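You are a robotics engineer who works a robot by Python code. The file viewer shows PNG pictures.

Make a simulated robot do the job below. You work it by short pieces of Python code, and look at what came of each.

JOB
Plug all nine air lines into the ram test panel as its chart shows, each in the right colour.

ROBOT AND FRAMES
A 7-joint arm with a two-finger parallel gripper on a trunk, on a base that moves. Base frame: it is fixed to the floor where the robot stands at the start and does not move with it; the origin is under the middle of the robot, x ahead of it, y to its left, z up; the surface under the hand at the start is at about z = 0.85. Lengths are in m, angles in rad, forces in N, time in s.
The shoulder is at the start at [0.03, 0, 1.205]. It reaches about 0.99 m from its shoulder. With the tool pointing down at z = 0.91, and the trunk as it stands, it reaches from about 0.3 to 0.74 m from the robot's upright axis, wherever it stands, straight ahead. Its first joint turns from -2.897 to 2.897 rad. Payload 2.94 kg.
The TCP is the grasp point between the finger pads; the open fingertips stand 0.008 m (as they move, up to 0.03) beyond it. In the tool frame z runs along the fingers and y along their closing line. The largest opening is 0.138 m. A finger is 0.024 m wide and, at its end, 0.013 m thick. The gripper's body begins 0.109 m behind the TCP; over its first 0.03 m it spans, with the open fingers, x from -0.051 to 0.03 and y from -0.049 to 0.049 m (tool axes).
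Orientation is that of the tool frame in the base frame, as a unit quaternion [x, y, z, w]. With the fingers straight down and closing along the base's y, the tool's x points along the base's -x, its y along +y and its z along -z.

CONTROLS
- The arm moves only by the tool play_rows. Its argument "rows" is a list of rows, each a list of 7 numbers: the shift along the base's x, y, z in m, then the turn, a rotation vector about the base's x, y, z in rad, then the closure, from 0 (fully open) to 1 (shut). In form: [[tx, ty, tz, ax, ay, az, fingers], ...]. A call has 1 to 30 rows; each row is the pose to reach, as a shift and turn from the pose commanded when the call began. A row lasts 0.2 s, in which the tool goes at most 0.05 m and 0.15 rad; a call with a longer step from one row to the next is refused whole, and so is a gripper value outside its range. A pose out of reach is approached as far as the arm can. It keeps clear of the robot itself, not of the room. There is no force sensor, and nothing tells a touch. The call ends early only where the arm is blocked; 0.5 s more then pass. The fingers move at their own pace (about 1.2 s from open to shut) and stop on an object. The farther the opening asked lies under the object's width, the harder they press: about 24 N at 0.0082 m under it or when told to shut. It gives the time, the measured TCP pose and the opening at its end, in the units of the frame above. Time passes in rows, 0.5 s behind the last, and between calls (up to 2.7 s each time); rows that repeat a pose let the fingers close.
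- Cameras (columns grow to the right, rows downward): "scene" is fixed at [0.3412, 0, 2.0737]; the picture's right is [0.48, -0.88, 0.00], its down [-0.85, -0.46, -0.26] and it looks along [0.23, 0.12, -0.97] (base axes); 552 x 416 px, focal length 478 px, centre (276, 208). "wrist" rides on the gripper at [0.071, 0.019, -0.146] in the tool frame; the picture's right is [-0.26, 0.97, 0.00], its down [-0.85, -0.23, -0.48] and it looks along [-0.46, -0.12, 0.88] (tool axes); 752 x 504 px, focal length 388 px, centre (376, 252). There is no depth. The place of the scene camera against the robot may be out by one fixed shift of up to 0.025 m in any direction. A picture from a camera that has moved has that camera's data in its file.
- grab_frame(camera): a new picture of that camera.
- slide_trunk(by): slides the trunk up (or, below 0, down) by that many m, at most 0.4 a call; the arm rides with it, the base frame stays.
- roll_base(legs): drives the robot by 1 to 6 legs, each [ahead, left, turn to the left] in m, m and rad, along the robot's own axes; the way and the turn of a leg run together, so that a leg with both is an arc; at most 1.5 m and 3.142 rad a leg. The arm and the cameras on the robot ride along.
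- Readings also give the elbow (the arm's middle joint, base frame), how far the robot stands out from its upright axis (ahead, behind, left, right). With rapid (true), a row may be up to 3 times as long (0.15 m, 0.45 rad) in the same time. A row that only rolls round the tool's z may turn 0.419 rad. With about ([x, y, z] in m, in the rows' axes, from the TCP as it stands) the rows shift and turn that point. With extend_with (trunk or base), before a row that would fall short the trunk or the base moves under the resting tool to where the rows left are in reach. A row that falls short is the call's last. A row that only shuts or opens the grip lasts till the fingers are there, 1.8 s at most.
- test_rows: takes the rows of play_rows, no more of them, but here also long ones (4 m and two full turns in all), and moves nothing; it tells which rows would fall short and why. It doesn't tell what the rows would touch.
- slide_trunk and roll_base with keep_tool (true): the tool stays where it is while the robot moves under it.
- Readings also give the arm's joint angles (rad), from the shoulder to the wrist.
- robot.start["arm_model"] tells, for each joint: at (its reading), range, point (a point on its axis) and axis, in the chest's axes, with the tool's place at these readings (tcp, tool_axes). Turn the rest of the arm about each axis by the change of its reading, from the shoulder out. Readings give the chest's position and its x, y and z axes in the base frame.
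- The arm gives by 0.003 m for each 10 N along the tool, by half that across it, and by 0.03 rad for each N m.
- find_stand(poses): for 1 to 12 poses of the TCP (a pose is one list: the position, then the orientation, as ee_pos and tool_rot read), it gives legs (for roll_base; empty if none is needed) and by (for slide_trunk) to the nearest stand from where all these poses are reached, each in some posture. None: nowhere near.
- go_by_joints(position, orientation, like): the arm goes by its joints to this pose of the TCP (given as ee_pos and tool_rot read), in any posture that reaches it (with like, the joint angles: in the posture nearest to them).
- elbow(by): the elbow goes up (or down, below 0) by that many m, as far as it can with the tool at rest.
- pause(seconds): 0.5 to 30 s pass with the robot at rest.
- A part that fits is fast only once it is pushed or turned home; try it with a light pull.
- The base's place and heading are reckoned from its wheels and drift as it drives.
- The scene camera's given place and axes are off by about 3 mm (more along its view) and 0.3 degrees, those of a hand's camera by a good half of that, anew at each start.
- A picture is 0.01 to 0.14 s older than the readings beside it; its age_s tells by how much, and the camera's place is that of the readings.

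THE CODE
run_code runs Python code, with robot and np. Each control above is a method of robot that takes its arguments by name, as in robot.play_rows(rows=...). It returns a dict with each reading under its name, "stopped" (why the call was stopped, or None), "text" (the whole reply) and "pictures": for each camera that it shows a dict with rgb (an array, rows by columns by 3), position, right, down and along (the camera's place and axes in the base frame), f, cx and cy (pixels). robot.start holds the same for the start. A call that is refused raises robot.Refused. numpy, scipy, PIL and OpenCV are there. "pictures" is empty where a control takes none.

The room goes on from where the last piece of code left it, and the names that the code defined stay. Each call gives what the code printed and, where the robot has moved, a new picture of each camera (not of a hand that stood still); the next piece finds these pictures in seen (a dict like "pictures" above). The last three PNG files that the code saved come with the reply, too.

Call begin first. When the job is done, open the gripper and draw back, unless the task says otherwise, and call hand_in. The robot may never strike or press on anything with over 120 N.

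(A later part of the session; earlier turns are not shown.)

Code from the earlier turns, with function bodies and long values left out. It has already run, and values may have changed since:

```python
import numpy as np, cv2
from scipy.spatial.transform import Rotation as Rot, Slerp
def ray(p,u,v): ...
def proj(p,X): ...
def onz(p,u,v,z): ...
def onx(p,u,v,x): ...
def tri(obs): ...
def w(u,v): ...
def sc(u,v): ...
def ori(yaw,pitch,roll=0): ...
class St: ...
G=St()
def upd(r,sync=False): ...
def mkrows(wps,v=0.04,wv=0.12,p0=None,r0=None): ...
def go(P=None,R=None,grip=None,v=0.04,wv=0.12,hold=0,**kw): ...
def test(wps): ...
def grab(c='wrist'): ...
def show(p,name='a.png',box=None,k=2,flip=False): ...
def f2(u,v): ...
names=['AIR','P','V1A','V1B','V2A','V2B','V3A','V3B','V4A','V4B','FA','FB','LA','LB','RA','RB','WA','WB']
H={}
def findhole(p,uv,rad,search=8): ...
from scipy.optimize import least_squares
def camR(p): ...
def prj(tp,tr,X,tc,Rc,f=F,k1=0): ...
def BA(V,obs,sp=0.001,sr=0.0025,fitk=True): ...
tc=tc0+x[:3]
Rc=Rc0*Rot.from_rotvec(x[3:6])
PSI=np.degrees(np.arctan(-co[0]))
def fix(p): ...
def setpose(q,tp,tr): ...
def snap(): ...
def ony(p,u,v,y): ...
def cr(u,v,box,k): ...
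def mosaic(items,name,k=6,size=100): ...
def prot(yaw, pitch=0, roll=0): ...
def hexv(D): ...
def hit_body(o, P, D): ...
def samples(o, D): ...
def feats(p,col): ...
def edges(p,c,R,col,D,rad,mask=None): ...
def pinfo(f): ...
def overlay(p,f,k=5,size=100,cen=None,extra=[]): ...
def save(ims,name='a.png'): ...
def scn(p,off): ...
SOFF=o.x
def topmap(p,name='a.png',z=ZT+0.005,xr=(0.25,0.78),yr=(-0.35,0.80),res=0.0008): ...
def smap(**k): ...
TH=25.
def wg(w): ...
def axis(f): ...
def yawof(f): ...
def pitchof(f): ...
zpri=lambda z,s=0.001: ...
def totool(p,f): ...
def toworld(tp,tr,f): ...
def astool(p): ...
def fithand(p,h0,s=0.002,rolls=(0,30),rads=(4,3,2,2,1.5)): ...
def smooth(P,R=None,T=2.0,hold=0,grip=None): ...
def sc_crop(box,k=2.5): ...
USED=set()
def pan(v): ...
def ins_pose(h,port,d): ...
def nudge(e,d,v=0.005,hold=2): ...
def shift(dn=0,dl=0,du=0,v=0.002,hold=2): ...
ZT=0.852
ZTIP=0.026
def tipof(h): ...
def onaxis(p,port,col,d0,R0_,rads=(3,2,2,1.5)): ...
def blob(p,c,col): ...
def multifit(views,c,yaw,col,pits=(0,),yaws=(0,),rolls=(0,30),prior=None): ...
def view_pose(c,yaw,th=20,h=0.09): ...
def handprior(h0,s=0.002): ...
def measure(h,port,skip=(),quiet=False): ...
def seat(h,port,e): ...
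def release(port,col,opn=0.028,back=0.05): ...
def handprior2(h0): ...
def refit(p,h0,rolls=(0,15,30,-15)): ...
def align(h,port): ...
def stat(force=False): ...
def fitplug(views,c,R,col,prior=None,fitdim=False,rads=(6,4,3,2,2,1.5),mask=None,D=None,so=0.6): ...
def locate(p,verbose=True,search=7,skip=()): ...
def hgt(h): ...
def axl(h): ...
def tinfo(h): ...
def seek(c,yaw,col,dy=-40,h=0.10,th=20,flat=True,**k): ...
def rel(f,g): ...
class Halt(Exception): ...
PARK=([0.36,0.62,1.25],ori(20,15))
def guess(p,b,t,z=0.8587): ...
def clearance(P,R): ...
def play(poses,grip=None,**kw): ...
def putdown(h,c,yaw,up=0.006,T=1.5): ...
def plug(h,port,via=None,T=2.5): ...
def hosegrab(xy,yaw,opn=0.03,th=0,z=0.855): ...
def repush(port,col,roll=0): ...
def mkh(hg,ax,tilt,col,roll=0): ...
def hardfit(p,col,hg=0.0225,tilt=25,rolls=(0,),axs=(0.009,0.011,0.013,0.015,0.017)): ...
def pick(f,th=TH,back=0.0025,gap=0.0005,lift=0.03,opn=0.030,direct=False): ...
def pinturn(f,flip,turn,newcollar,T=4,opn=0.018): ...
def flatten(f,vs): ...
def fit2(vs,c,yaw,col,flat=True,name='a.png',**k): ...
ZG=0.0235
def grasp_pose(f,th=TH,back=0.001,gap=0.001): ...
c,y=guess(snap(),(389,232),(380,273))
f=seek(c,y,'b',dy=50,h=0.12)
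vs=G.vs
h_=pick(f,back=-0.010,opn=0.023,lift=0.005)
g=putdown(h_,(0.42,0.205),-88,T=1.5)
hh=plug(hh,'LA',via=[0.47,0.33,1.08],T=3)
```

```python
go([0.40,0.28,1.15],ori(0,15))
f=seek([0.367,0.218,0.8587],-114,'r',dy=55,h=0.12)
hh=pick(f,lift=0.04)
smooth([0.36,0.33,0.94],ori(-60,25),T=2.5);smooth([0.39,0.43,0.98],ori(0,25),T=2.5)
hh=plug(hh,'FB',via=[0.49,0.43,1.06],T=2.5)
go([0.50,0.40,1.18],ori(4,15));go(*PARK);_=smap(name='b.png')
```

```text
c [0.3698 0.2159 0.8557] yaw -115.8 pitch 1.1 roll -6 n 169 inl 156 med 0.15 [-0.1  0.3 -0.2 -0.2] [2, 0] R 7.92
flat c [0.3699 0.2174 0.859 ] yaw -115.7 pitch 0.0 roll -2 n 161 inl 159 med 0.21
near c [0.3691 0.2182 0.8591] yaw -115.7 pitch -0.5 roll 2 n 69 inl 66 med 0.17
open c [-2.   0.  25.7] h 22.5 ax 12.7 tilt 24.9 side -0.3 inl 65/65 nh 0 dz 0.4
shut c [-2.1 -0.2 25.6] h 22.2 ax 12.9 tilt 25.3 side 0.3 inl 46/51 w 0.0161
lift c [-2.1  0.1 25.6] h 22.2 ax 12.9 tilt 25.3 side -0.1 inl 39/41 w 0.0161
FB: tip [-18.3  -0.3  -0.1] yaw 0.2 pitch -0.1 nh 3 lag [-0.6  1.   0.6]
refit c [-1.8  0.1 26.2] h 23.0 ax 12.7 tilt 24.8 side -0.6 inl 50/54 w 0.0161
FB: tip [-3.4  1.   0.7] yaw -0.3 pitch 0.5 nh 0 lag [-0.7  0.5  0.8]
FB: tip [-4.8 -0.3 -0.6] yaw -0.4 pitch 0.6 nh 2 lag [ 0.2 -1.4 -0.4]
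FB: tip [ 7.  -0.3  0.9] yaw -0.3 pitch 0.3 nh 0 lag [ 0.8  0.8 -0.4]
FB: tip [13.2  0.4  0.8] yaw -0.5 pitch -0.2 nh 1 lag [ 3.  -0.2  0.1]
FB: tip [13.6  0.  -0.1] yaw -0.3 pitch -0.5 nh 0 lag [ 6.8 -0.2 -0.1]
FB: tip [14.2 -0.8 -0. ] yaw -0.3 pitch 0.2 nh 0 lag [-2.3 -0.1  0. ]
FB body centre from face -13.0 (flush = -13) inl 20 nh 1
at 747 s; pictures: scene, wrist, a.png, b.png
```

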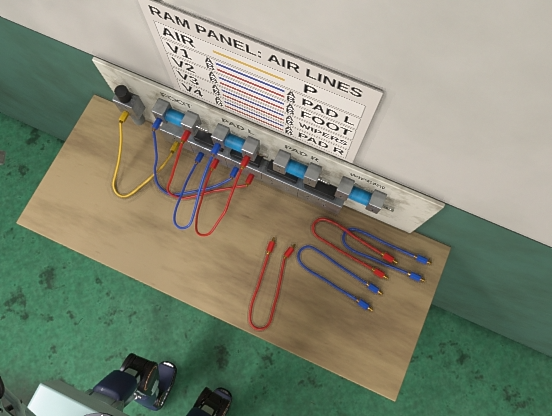

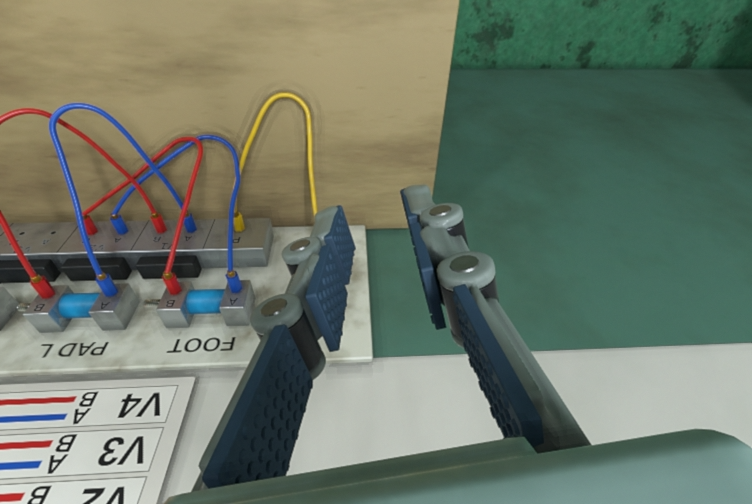

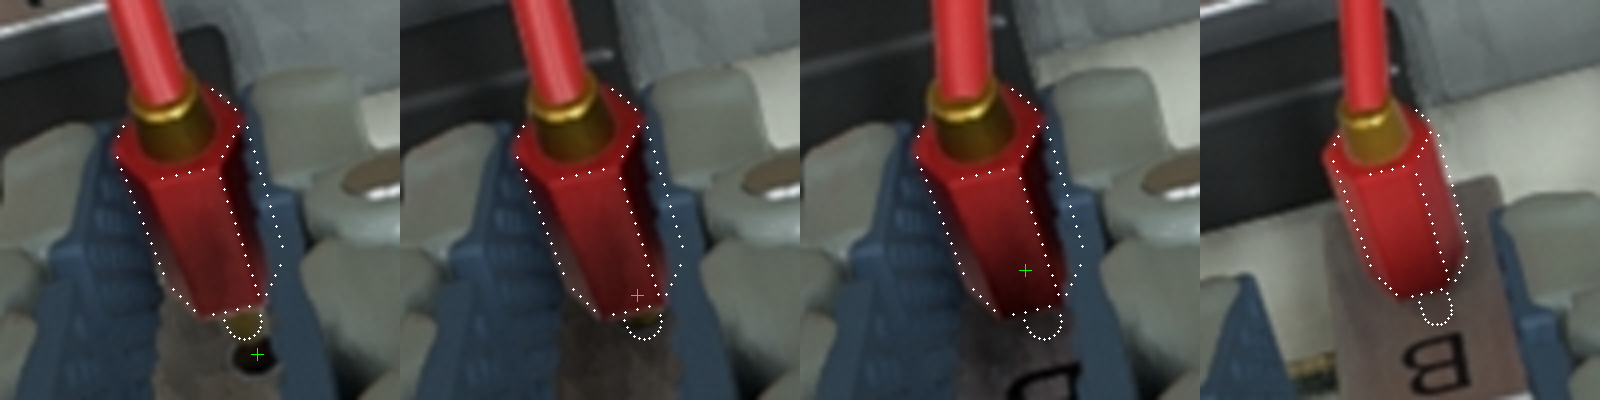

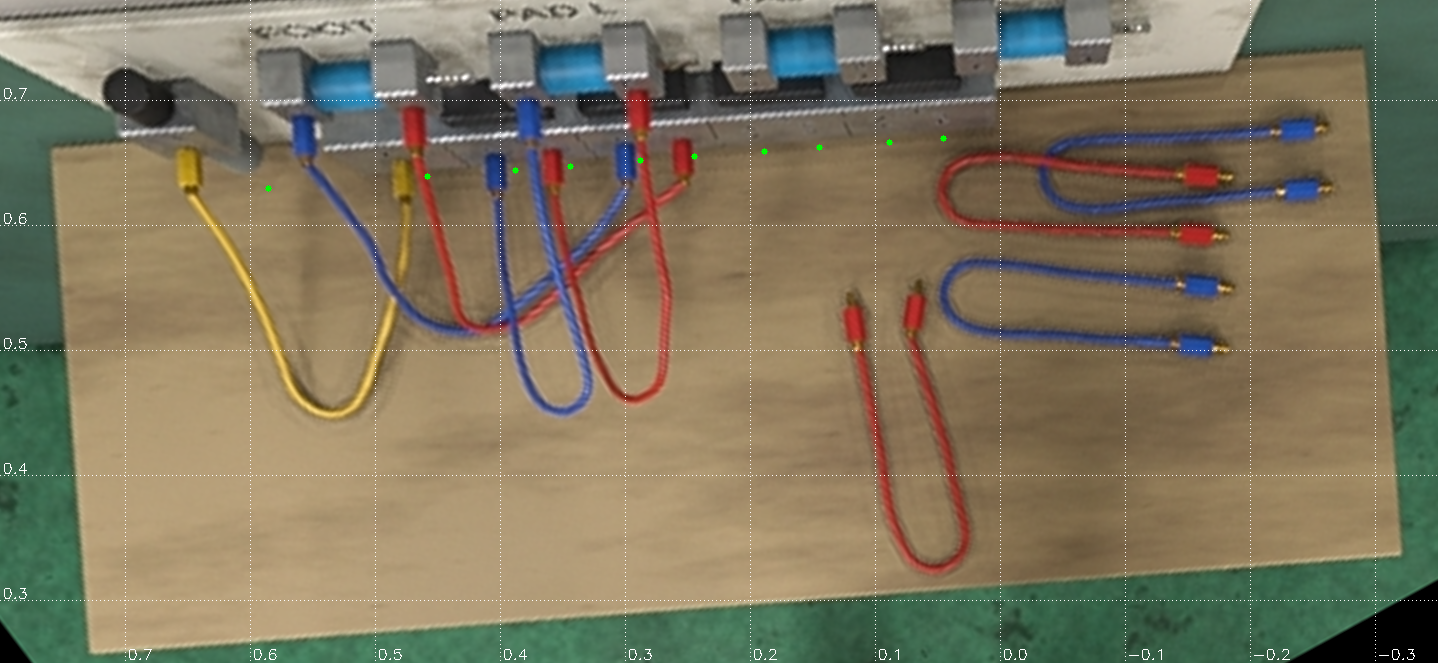

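```python
go([0.45,0.20,1.25],ori(0,15));go([0.48,-0.10,1.12],ori(-40,15),grip=wg(0.03))
f=seek([0.503,-0.156,0.8587],-93,'b',dy=55);stat(True)
hh=pick(f,lift=0.04)
smooth([0.47,-0.10,1.08],ori(-50,25),T=2.5);smooth([0.47,-0.06,1.35],ori(4,25),T=3.5,hold=3)
smooth([0.45,0.36,1.35],T=6,hold=12);stat(True)
S=scn(grab('scene'),SOFF);show(S,'b.png',box=(0,130,300,330),k=2.5)
```

```text
c [ 0.5046 -0.1576  0.8566] yaw -95.5 pitch 0.5 roll -4 n 170 inl 160 med 0.13 [-0.1  0.1 -0.1 -0.1] [0, 0] R 7.95
flat c [ 0.5042 -0.1565  0.8589] yaw -95.5 pitch -0.1 roll -2 n 170 inl 168 med 0.22
pos [ 0.4904 -0.1726  0.9589] err mm [ 1.6 -0.4  0.2] rot err 0.2 w 0.0294 q [0.239, 0.946, -0.534, 1.375, 0.155, 0.756, 1.052]
near c [ 0.5034 -0.1558  0.859 ] yaw -95.5 pitch -0.8 roll 1 n 68 inl 63 med 0.29
open c [-1.2  0.2 25.5] h 22.6 ax 11.8 tilt 25.0 side -0.2 inl 51/54 nh 0 dz 1.2
shut c [-1.7  0.4 24.3] h 21.3 ax 11.9 tilt 25.1 side -0.3 inl 35/39 w 0.0161
lift c [-1.8  0.3 24.3] h 21.2 ax 12.1 tilt 25.5 side -0.4 inl 34/39 w 0.0161
pos [0.4503 0.3602 1.351 ] err mm [0.3 0.2 1. ] rot err 0.3 w 0.0161 q [0.038, 0.031, 0.372, 1.539, -0.161, 1.168, 0.372]
at 779 s; pictures: scene, wrist, a.png, b.png
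```

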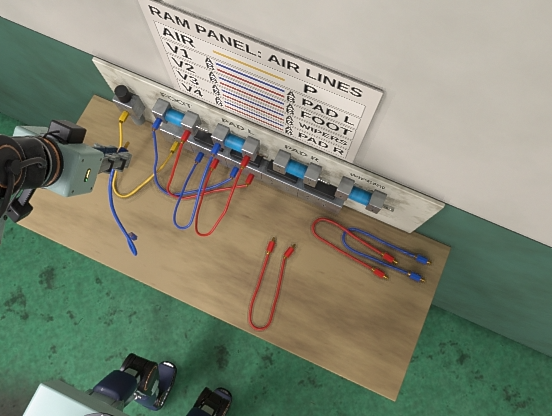

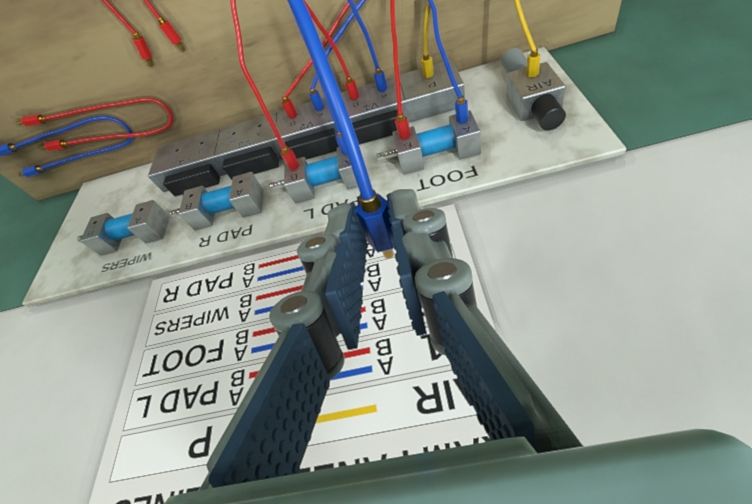

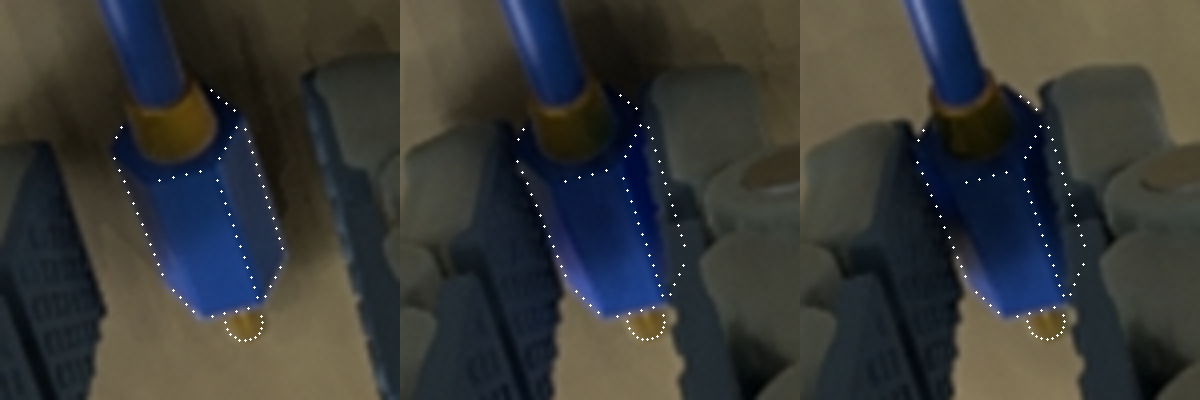

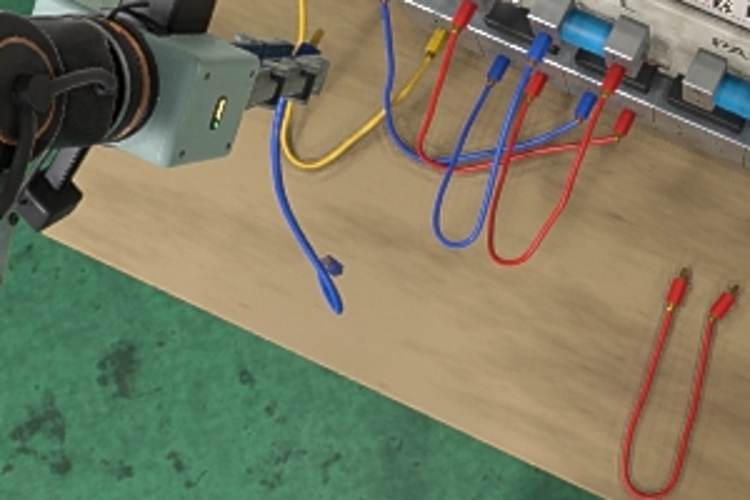

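```python
smooth([0.455,0.35,1.285],T=1.5)
smooth([0.44,0.22,1.16],T=2.8)
P,R=ins_pose(hh,'V3A',-0.03)
smooth(P+[-0.07,-0.02,0.08],R,T=2.5,hold=1);smooth(P+[0,0,0.01],R,T=2,hold=1)
hh,e=align(hh,'V3A')
if seat(hh,'V3A',e): release('V3A','b')
go([0.50,0.16,1.14],ori(4,15));go([0.45,0.3,1.22]);go(*PARK);_=smap(name='c.png',yr=(-0.3,0.55),res=0.0009)
```

```text
V3A: tip [-17.1  -0.1  -0.3] yaw -0.1 pitch -0.4 nh 2 lag [-1.8  0.6  0.4]
refit c [-1.7  0.4 24.4] h 21.2 ax 12.2 tilt 25.8 side -0.2 inl 39/45 w 0.0161
V3A: tip [-4.9 -0.1  0.2] yaw 0.1 pitch -0.7 nh 2 lag [-1.8  0.8 -0.3]
V3A: tip [3.4 0.1 0.7] yaw 0.2 pitch -0.8 nh 2 lag [ 3.   1.6 -2. ]
NOT ENTERED
at 800 s; pictures: scene, wrist, a.png, c.png
```

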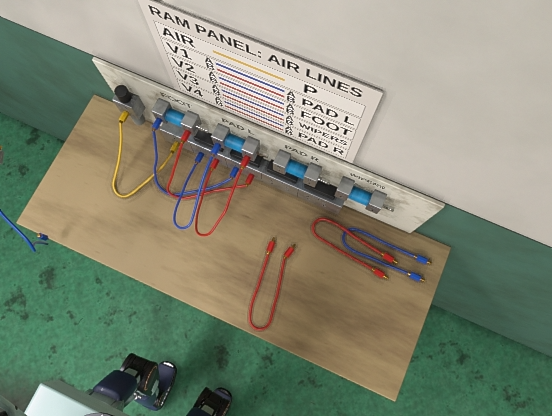

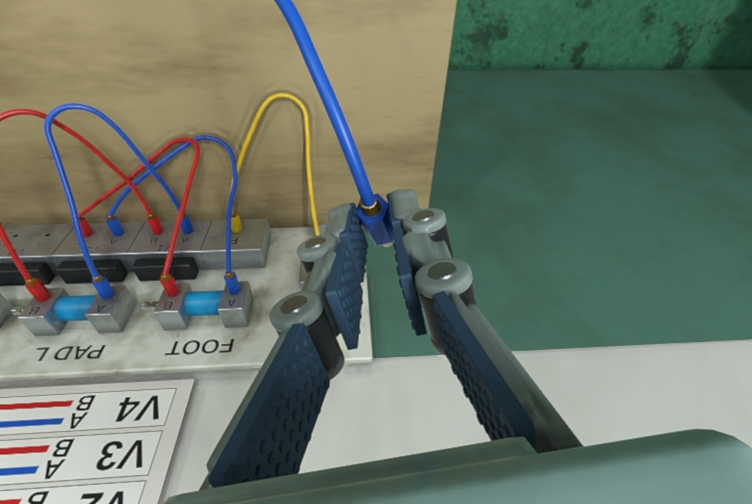

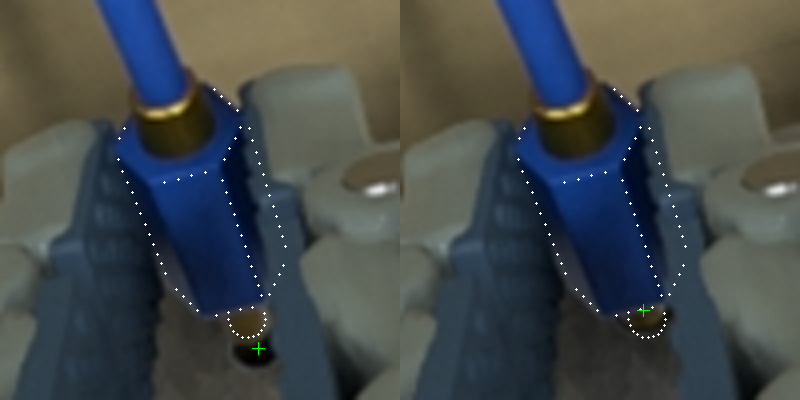

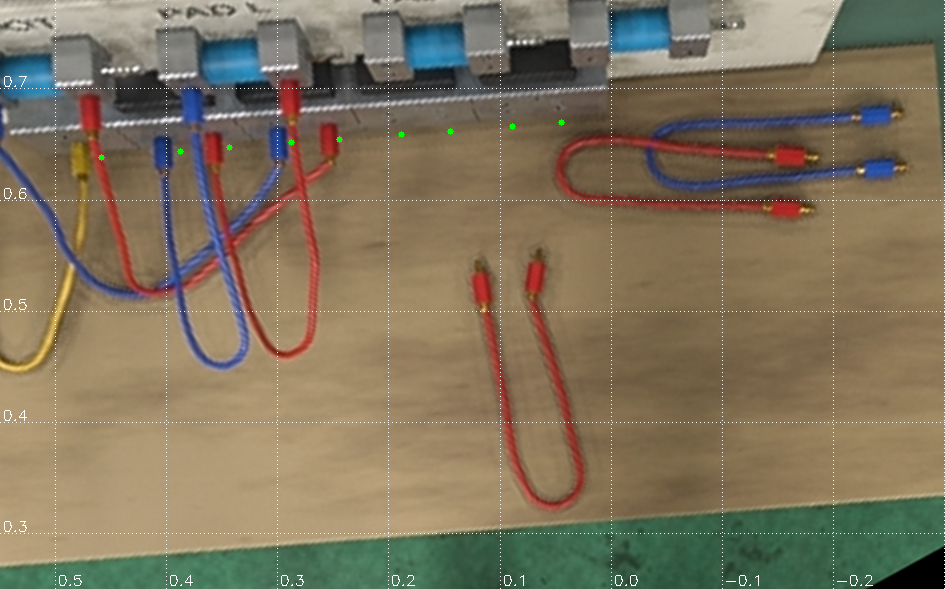

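```python
def seat(h,port,e):
    nudge(e,0.007,v=0.002,hold=3);p,wv,e2=measure(h,port);G.ims.append(overlay(p,wv,k=4,extra=[H[port]]))
    if e2[0]<0.0028 or np.abs(e2[1:]).max()>0.004:
        save(G.ims);raise Halt('not entered')
    shift(dn=0.010,dl=0.7*e2[1],du=0.7*e2[2],v=0.002,hold=2);p,wv,e3=measure(h,port)
    if e3[0]<0.006: save(G.ims+[overlay(p,wv,k=4,extra=[H[port]])]);raise Halt('stuck')
    shift(dn=0.004,v=0.002,hold=2);p,wv,e4=measure(h,port);tot=0.021
    while (e4[0]-e3[0]>0.0008 or tot<0.022) and tot<0.026:
        e3=e4;shift(dn=0.002,v=0.002,hold=2);tot+=0.002;p,wv,e4=measure(h,port)
    G.ims.append(overlay(p,wv,k=4,extra=[H[port]]))
    shift(dn=-(tot-e4[0])-0.002,v=0.004,hold=2);p,wv,e5=measure(h,port)
    shift(dn=0.002,hold=1);G.wv=wv
    save(G.ims);return True
print(G.last['gripper_width'])
smooth([0.42,0.58,1.35],ori(4,25),T=3);smooth([0.45,0.36,1.35],T=4.5,hold=12)
p=snap()
c_=[hardfit(p,'b',hg=hg,tilt=t,axs=(0.012,0.015,0.018,0.021)) for t,hg in((32,0.0205),(37,0.0195),(42,0.018),(47,0.017))]
for q in c_: print(tinfo(q))
hb=max(c_,key=lambda q:q['inl']);save([overlay(hb['q'],hb,k=4)])
```

```text
0.0161
c [-6.3  1.7 28.1] h 20.5 ax 20.2 tilt 32.0 side 0.5 inl 22/27
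c [ 0.4  1.2 24.2] h 19.4 ax 14.5 tilt 37.6 side 1.5 inl 32/41
c [-0.5  1.1 24.7] h 18.1 ax 16.8 tilt 41.7 side 1.9 inl 30/37
c [-3.7  1.4 28.9] h 17.1 ax 23.6 tilt 46.8 side -0.1 inl 17/18
at 814 s; pictures: scene, wrist, a.png
```

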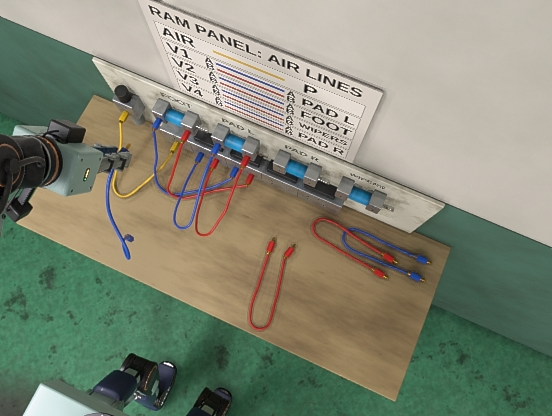

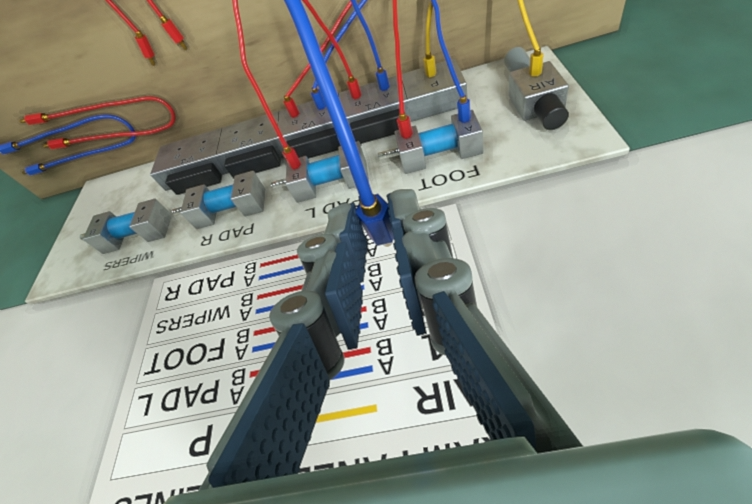

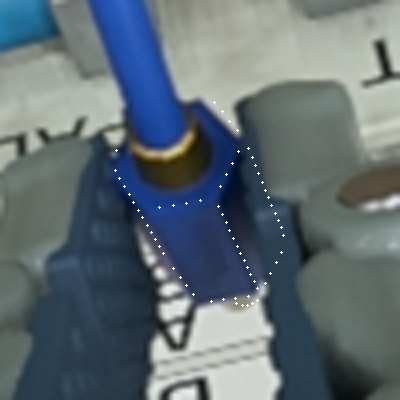

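```python
smooth([0.46,0.35,1.285],T=1.5)
smooth([0.44,0.22,1.16],T=2.8)
smooth([0.53,0.17,0.98],ori(4,35),T=2.5)
smooth([0.545,0.18,0.852+0.029],ori(4,35),T=2,hold=1);go(grip=wg(0.028),hold=2)
c0=G.cp+G.cr.apply(hb['c']);c0[2]=0.8587
go(G.cp+[0,0,0.05],ori(4,25),v=0.015,hold=3);p=locate(snap(),verbose=False)
g=multifit([p],c0,4,'b',prior=lambda c,R_:np.array([(c[2]-0.8587)/0.0001,R_.apply([1,0,0])[2]/0.005]),rolls=(0,),yaws=(0,-20,20));print(pinfo(g))
hh=pick(g,opn=0.028,lift=0.04)
P,R=ins_pose(hh,'V3A',-0.03);smooth(P+[0,0,0.005],R,T=1.5,hold=1)
hh,e=align(hh,'V3A');seat(hh,'V3A',e);release('V3A','b')
go([0.50,0.16,1.14],ori(4,15));go([0.45,0.3,1.22]);go(*PARK);_=smap(name='c.png',yr=(-0.3,0.55),res=0.0009)
```

```text
c [0.5612 0.1863 0.8587] yaw 15.8 pitch -0.0 roll 3 n 66 inl 65 med 0.12
near c [0.5611 0.1863 0.8589] yaw 15.8 pitch 0.1 roll -0 n 68 inl 66 med 0.32
open c [-1.7  0.7 26.1] h 23.0 ax 12.5 tilt 24.8 side -0.1 inl 63/70 nh 3 dz -0.4
shut c [-1.9  0.2 25.6] h 22.4 ax 12.5 tilt 24.9 side 0.0 inl 36/39 w 0.0158
lift c [-2.1  0.3 25.2] h 21.8 ax 12.9 tilt 25.7 side -0.1 inl 45/47 w 0.0158
V3A: tip [-17.   -0.6   1.1] yaw 0.2 pitch -0.3 nh 2 lag [-1.6  1.5 -0.9]
refit c [-2.1  0.3 25.2] h 21.6 ax 13.1 tilt 26.4 side -0.3 inl 39/44 w 0.0158
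V3A: tip [-4.3  0.1 -0.2] yaw -0.1 pitch -0.9 nh 2 lag [-0.5 -0.2 -0.6]
V3A: tip [ 4.9  0.1 -1. ] yaw -0.4 pitch -1.1 nh 2 lag [1.1 0.5 0.1]
V3A: tip [10.3 -1.1 -2.8] yaw -0.2 pitch -1.5 nh 2 lag [ 6.1  0.8 -1.9]
V3A: tip [12.7  0.6 -1.1] yaw -0.2 pitch -1.8 nh 2 lag [ 7.1  0.8 -0.9]
V3A: tip [13.3  0.4 -1.3] yaw -0.2 pitch -1.9 nh 2 lag [ 9.   0.9 -1. ]
V3A: tip [12.8  0.7 -0.5] yaw -0.2 pitch -0.6 nh 2 lag [-2.2  0.9 -0.6]
V3A body centre from face -13.9 (flush = -13) inl 53 nh 3
at 851 s; pictures: scene, wrist, a.png, c.png
```

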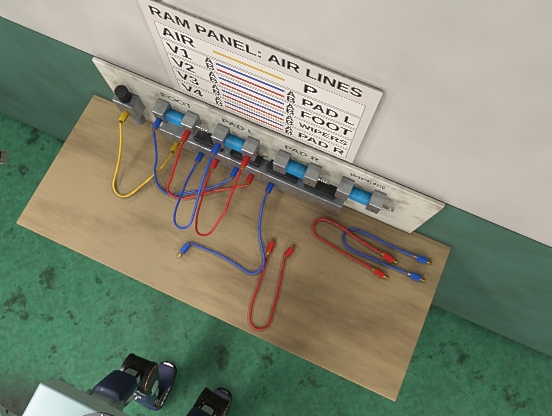

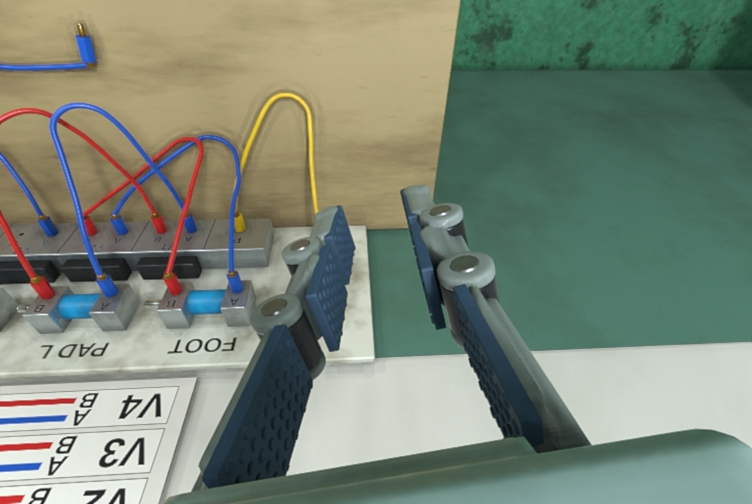

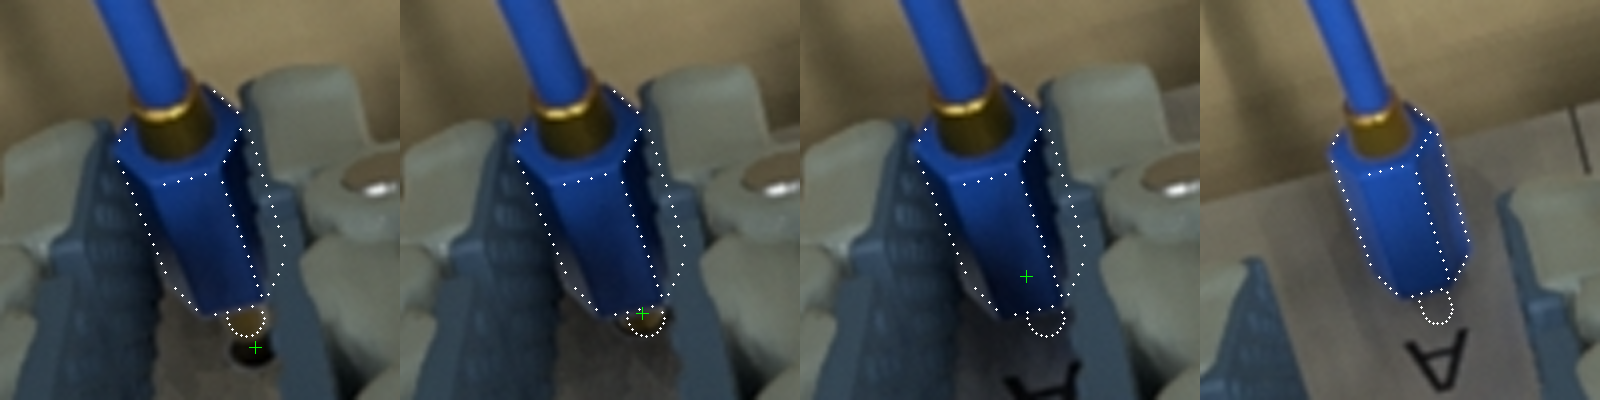

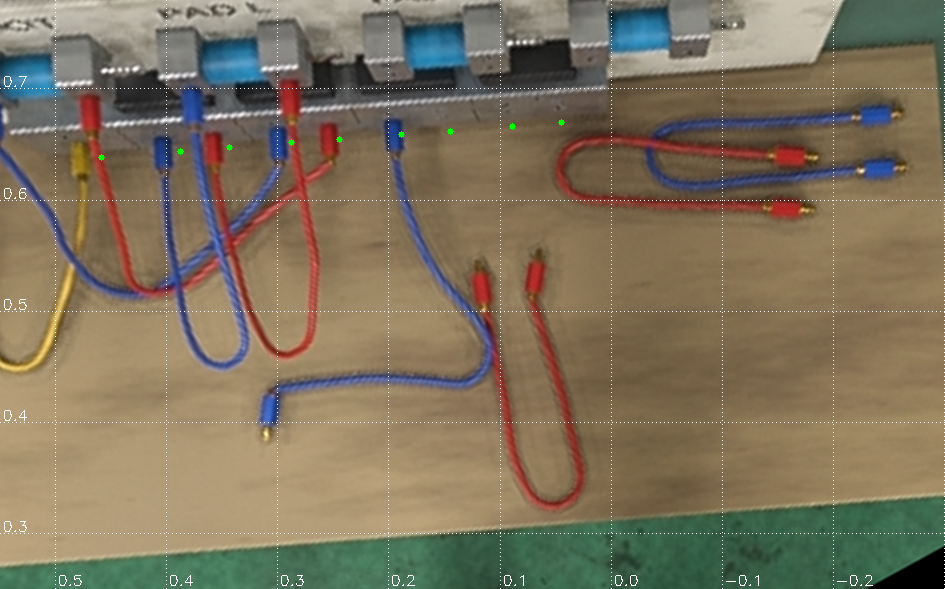

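```python
go([0.45,0.3,1.22],ori(4,20));go([0.52,0.17,1.10],ori(4,25));repush('V3A','b')
```

```text
before -14.0 53
advance mm [ 0.07  0.01 -0.04] 2
V3A body centre from face -13.7 (flush = -13) inl 48 nh 3
at 864 s; pictures: scene, wrist, a.png
```

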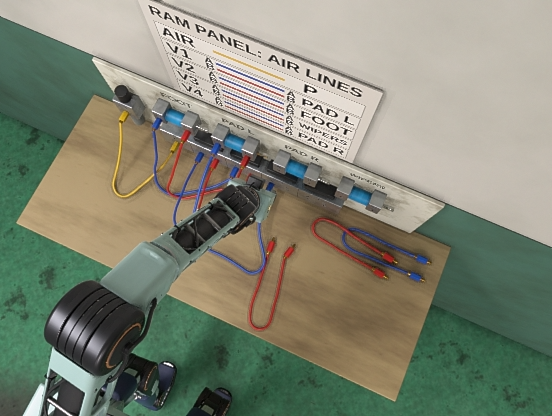

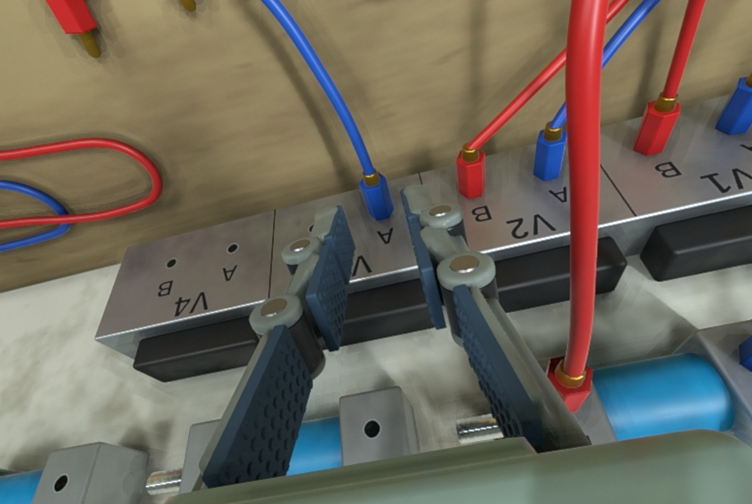

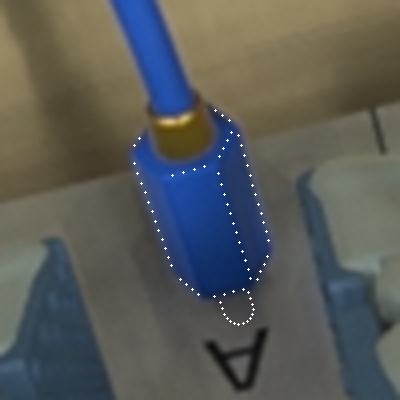

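```python
go([0.52,0.10,1.06],ori(4,20))
f=seek([0.532,0.068,0.8587],-8,'r',dy=-40,h=0.11)
h_=pick(f,opn=0.028,lift=0.008)
smooth([0.50,-0.06,0.895],ori(-45,25),T=2.5)
g=putdown(h_,(0.43,-0.19),-75,T=2.5)
go(G.cp+[0,0,0.15]);go([0.47,0.02,1.08],ori(4,0),hold=2);Wm=snap()
```

```text
c [0.5309 0.0679 0.8578] yaw -8.9 pitch 0.2 roll 1 n 167 inl 166 med 0.10 [ 0.1  0.1  0.  -0.1] [4, 3] R 7.81
flat c [0.5305 0.0682 0.8587] yaw -9.0 pitch -0.0 roll 0 n 166 inl 165 med 0.14
near c [0.5302 0.068  0.8589] yaw -9.1 pitch -0.3 roll 1 n 71 inl 67 med 0.33
open c [-0.5  0.8 25.6] h 22.9 ax 11.4 tilt 25.1 side 0.3 inl 61/67 nh 2 dz 1.8
shut c [-0.5 -0.1 25.8] h 23.2 ax 11.3 tilt 24.9 side 0.4 inl 52/64 w 0.0159
lift c [-0.4 -0.  25.8] h 23.2 ax 11.2 tilt 24.8 side 0.3 inl 51/64 w 0.0159
down c [ 0.4369 -0.1888  0.8587] yaw -74.5 pitch -18.3 roll 1 n 37 inl 33 med 0.16
at 888 s; pictures: scene, wrist, a.png
```

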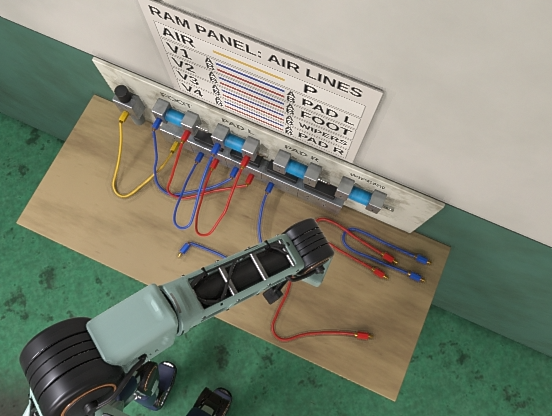

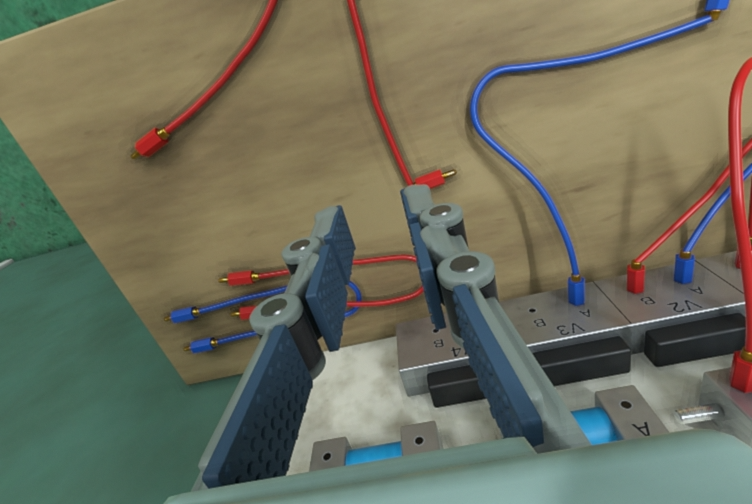

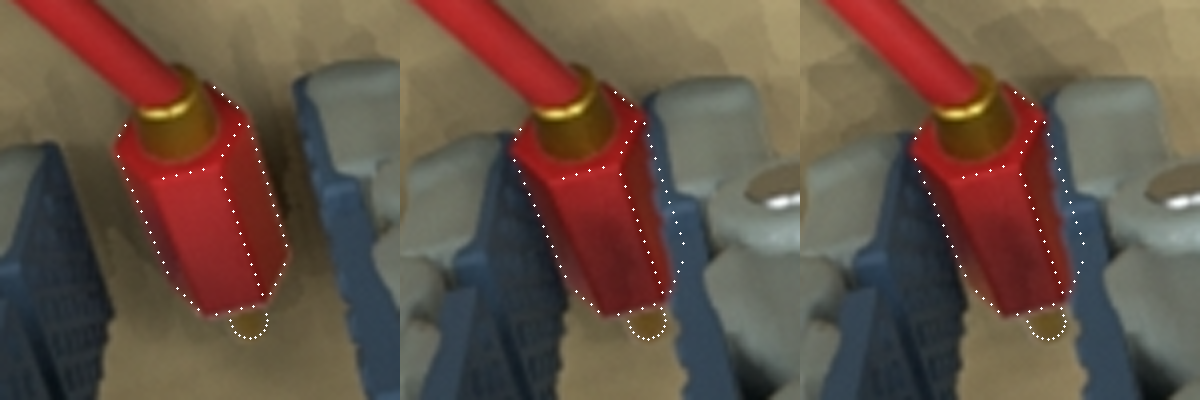

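```python
c,y=guess(Wm,(430,179),(455,172))
f=seek(c,y,'r',dy=-50,h=0.11,name='b.png')
h_=pick(f,back=-0.010,opn=0.025,lift=0.005)
g=putdown(h_,(0.555,0.075),20,T=2.5)
hh=pick(g,direct=True,opn=0.028,lift=0.04)
P,R=ins_pose(hh,'V3B',-0.035);smooth(P+[0,0,0.01],R,T=2,hold=1)
hh,e=align(hh,'V3B');seat(hh,'V3B',e);release('V3B','r')
go([0.50,0.14,1.14],ori(4,15));go([0.45,0.3,1.22]);go(*PARK);_=smap(name='c.png',yr=(-0.3,0.55),res=0.0009)
```

```text
guess [0.5206 0.0634 0.8587] 95
c [0.5222 0.0628 0.8584] yaw 101.2 pitch 1.2 roll 2 n 168 inl 155 med 0.18 [ 0.1 -0.  -0.  -0. ] [3, 4] R 7.72
flat c [0.5224 0.0629 0.8588] yaw 101.0 pitch -0.2 roll 1 n 168 inl 154 med 0.19
near c [0.5227 0.0623 0.8588] yaw 100.7 pitch -0.6 roll 5 n 52 inl 50 med 0.16
open c [ 9.6  1.2 20.9] h 23.0 ax -0.0 tilt 24.6 side -0.2 inl 56/58 nh 2 dz 0.5
shut c [ 9.6  0.2 21. ] h 23.1 ax -0.0 tilt 24.6 side -1.1 inl 41/48 w 0.0157
lift c [ 9.7  0.2 21. ] h 23.1 ax -0.1 tilt 24.6 side -1.1 inl 39/49 w 0.0157
down c [0.5555 0.0723 0.8589] yaw 21.5 pitch -0.2 roll 1 n 74 inl 71 med 0.31
open c [ 0.4  0.1 25. ] h 22.9 ax 10.2 tilt 24.9 side -0.1 inl 60/69 nh 3 dz 0.2
open c [-3.3  0.2 27. ] h 23.2 ax 14.2 tilt 24.5 side 0.1 inl 57/64 nh 3 dz 1.3
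open c [-0.8  0.5 25.5] h 22.9 ax 11.4 tilt 24.8 side 0.3 inl 57/68 nh 3 dz 1.6
shut c [-0.9  0.  25.3] h 22.7 ax 11.3 tilt 24.4 side 0.4 inl 46/56 w 0.0159
lift c [-0.9  0.1 25.2] h 22.6 ax 11.4 tilt 24.6 side 0.4 inl 50/60 w 0.0159
V3B: tip [-16.6  -0.1   0.8] yaw -0.0 pitch 0.1 nh 1 lag [-1.7  1.8 -0.5]
refit c [-0.9  0.2 25.4] h 22.6 ax 11.5 tilt 25.0 side -0.1 inl 43/47 w 0.0159
V3B: tip [-4.5 -0.2 -0. ] yaw -0.5 pitch -0.4 nh 2 lag [-0.8  0.7 -1.4]
V3B: tip [ 6.4 -0.2 -0.7] yaw -0.4 pitch -0.4 nh 2 lag [-0.8  0.5 -0.4]
V3B: tip [12.4 -0.4 -1.1] yaw -0.5 pitch -0.8 nh 2 lag [ 3.1  1.1 -0.2]
V3B: tip [12.9  0.1 -0.6] yaw -0.3 pitch -1.2 nh 2 lag [ 4.8  0.4 -1.1]
V3B: tip [13.4 -0.2 -1. ] yaw -0.4 pitch -1.4 nh 2 lag [ 6.6  0.4 -1.3]
V3B: tip [12.8  0.1 -0.2] yaw -0.4 pitch 0.1 nh 2 lag [-3.2  0.3  0.6]
V3B body centre from face -13.6 (flush = -13) inl 63 nh 3
at 932 s; pictures: scene, wrist, b.png, a.png, c.png
```

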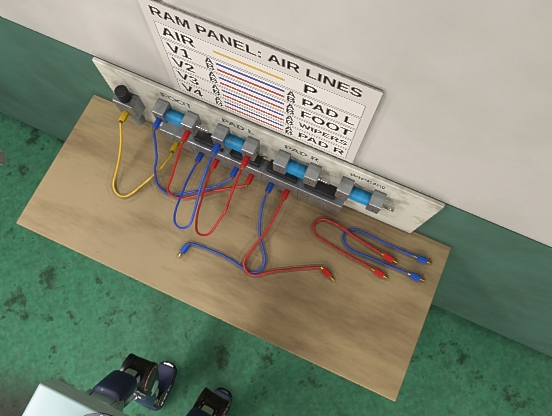

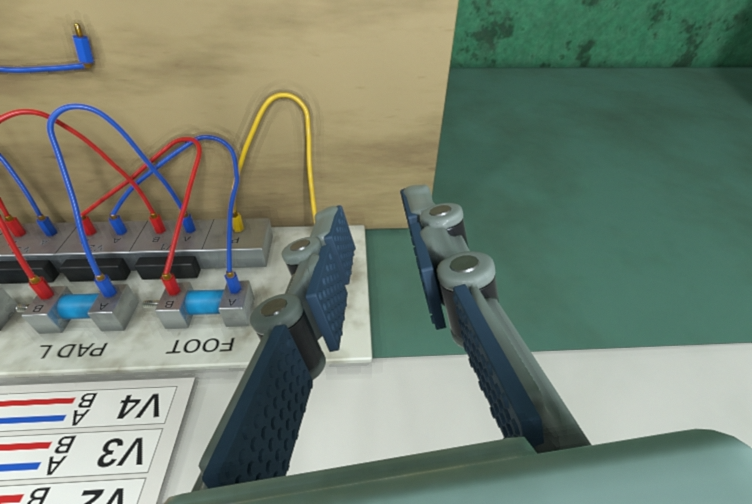

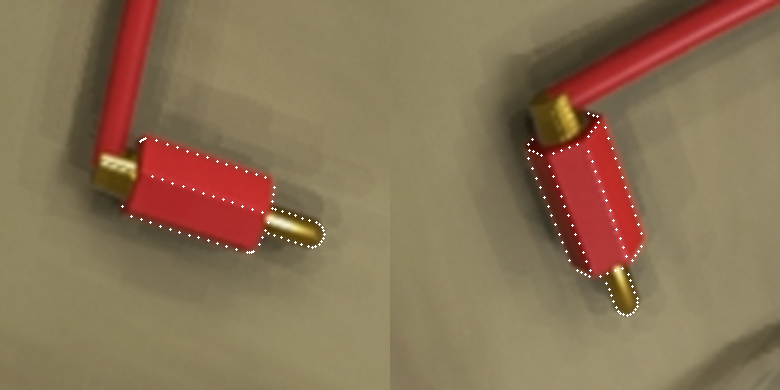

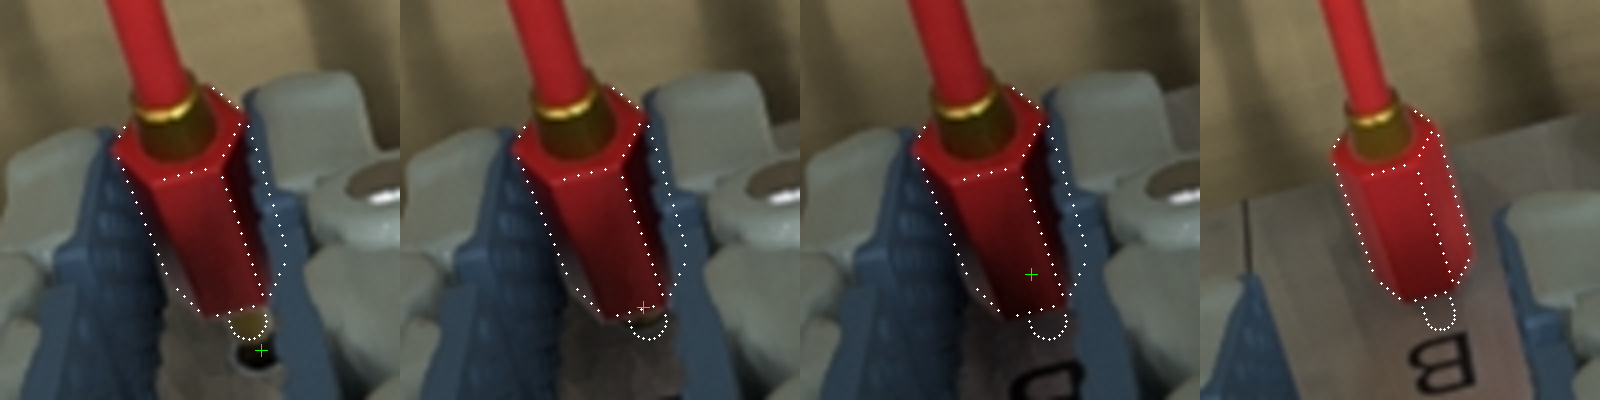

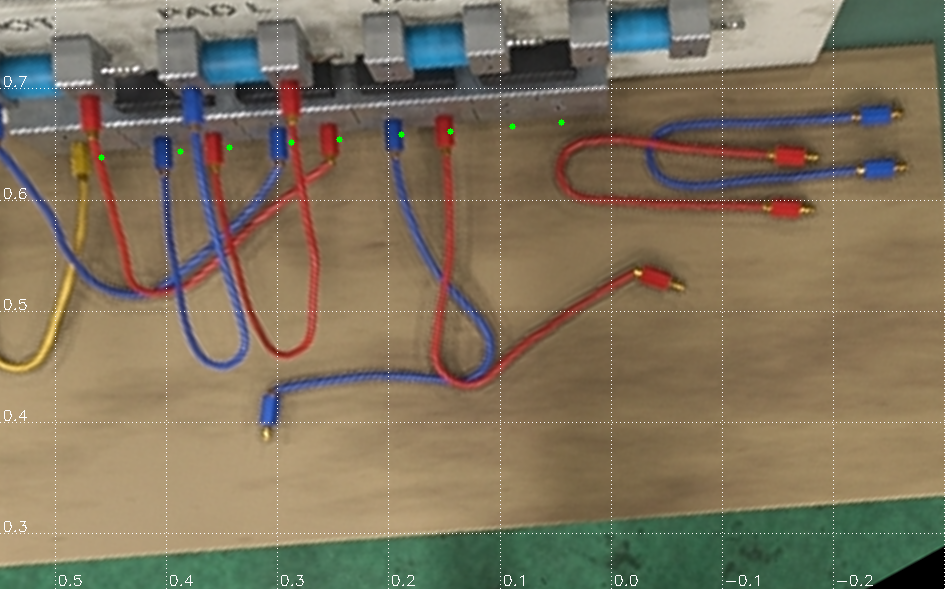

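```python
go([0.45,0.20,1.25],ori(0,15));go([0.54,-0.15,1.12],ori(-40,15),grip=wg(0.03))
f0=dict(c=np.array([0.628,-0.241,0.8587]),R=prot(-87))
P,R=grasp_pose(f0);print(clearance(P,R));P1,R1=view_pose(f0['c'],-40,20,0.10);P2,R2=view_pose(f0['c'],-87,20,0.10);print(clearance(P1,R1),clearance(P2,R2))
r=test([(P1,R1),(P2,R2),(P,R)])
```

```text
pos [0.4487 0.1942 1.2516] err mm [-1.3 -5.8  1.6] rot err 0.6 w 0.0282 q [-0.761, 0.103, -0.915, 1.737, 0.119, 1.084, -0.112]
(np.float64(0.020944202467277684), np.float64(0.11392692638139579))
(np.float64(0.060622002818659954), np.float64(0.19553895992870574)) (np.float64(0.05848471786116428), np.float64(0.19553895992870596))
would fall short: row 2, 3, 4 (row 2: the arm is stretched; short by 0.0 m and 0.07 rad; no clear posture reaches the last pose from here; it does with the base 0.1 m ahead and 0.0 to the left; it does with the tool turned by [0.017, -0.471, 0.227] rad about the base axes; with extend_with the robot looks for a place from which the rows are in reach)
at 937 s; pictures: scene, wrist
```

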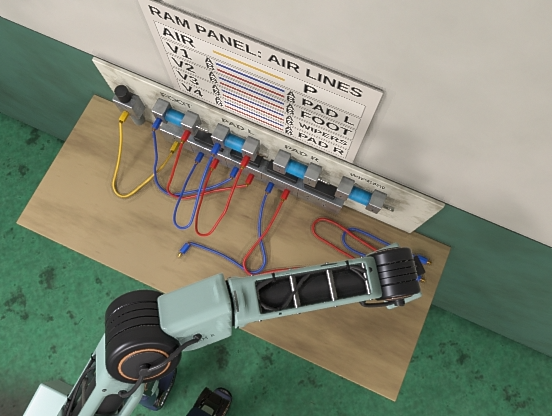

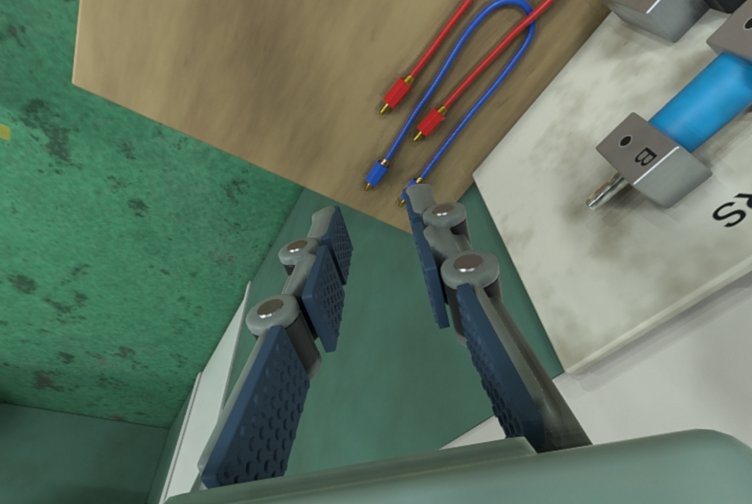

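```python
go([0.44,0.10,1.15],ori(4,20))
r=robot.roll_base(legs=[[0.025,-0.17,0.0]]);upd(r,True);print(r['robot x, y, heading'],r.get('stopped'))
VS=[]
for P,R in [([0.54,0.05,1.09],ori(4,35)),([0.56,-0.02,1.03],ori(4,40)),([0.55,0.07,1.04],ori(25,35)),([0.55,0.0,1.06],ori(-15,35)),([0.56,0.05,1.02],ori(4,25)),([0.57,-0.08,1.03],ori(20,30))]:
    go(P,R,grip=wg(0.10),hold=3);VS.append(snap())
OB=[]
for i,p in enumerate(VS):
    l=[]
    for n in names:
        if n in USED: continue
        z=(H[n]-p['position'])@p['along'];uv=proj(p,H[n]);h=findhole(p,uv,0.0031*p['f']/z,search=14)
        if h is not None and 0.0021<h[1]*z/p['f']<0.0042: OB.append((i,n,h[0]));l.append(f'{n}{np.round(h[0]-uv,1)}')
    print(i,*l)
```

```text
[-0.0187, 0.0251, 0.083] None
0 V4A[-2.6  2.5] V4B[-2.3  2.3] RB[-3.4  2.1] WA[-2.4  1.8]
1 V4A[-4.1  2. ] V4B[-3.9  1.9] RA[-5.6  2.2] WA[-4.7  1.8] WB[-4.2  1.6]
2 V4A[-1.4  1.6] V4B[-1.3  1.5] RA[-2.2  1.5] RB[-2.1  1.4] WB[-1.3  1.2]
3 V4A[-2.8  1.5] V4B[-2.5  1.4] RB[-3.5  1.4] WA[-2.7  1.2] WB[-2.2  1. ]
4 V4A[-1.9  0.4] V4B[-1.7  0.3] RB[-2.9 -0.2] WA[-2.  -0.4] WB[-1.3 -0.6]
5 V4A[-3.9 -0.3] RA[-4.4 -0.7] WA[-4.8 -0.2] WB[-4.6  0. ]
at 951 s; pictures: scene, wrist
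```

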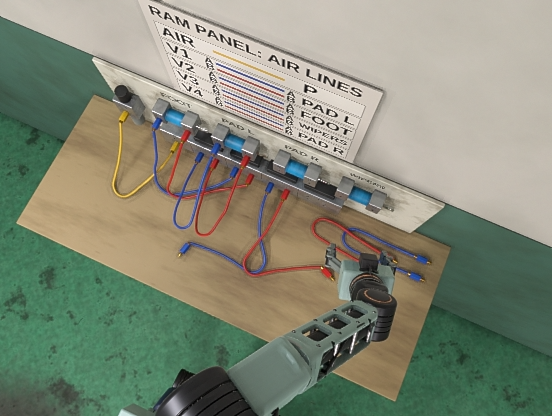

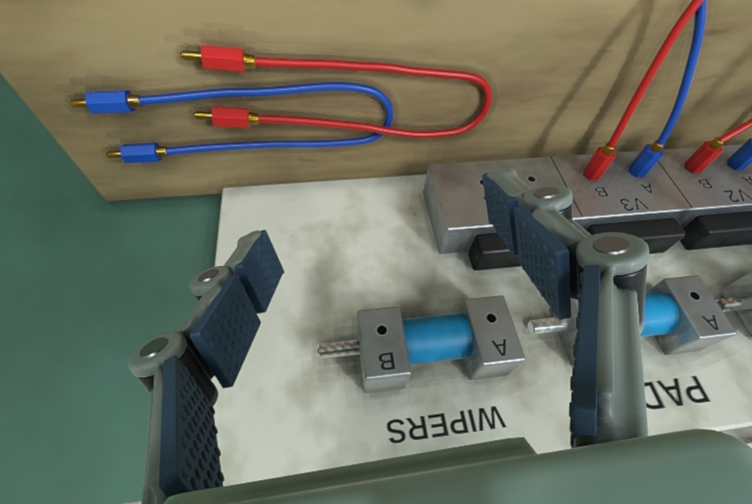

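```python
c0=H['RB'].copy()
def Tm(x,X): return Rot.from_euler('z',x[3]).apply(X-c0)+c0+x[:3]
def res(x):
    D=x[4:].reshape(-1,6);r=[(D[:,:3]/0.0007).ravel(),(D[:,3:]/0.0015).ravel()]
    for i,n,u in OB: r.append((prj(VS[i]['tp']+D[i,:3],Rot.from_rotvec(D[i,3:])*VS[i]['tr'],Tm(x,H[n]),tc,Rc)-u)/0.15)
    return np.concatenate(r)
o=least_squares(res,np.zeros(4+6*len(VS)),x_scale=0.001,loss='soft_l1');x=o.x[:4];print(x[:3]*1000,np.degrees(x[3]),np.abs(o.fun[6*len(VS):]).max()*0.15)
for n in names: H[n]=Tm(x,H[n])
PSI+=np.degrees(x[3]);NV=np.array([np.cos(np.radians(PSI)),np.sin(np.radians(PSI)),0]);LV=np.array([-NV[1],NV[0],0]);SOFF=SOFF+x[:3]
go([0.55,-0.17,1.05],ori(-20,20),grip=wg(0.03))
f=seek([0.628,-0.243,0.8587],-87,'b',dy=50);stat(True)
```

```text
[ 0.9492 -2.3312 -0.0805] 0.054921665412931156 0.1013203723794618
c [ 0.6303 -0.2428  0.8565] yaw -85.6 pitch 0.6 roll -4 n 168 inl 163 med 0.15 [-0.1  0.1 -0.1 -0.1] [0, 0] R 7.84
flat c [ 0.63   -0.2419  0.8589] yaw -85.7 pitch -0.1 roll -2 n 168 inl 167 med 0.15
pos [ 0.6144 -0.2614  0.9597] err mm [-1.2 -0.8  1. ] rot err 0.3 w 0.0299 q [-0.126, 1.288, -1.145, 1.176, 0.888, 1.047, 0.759]
at 957 s; pictures: scene, wrist, a.png
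```

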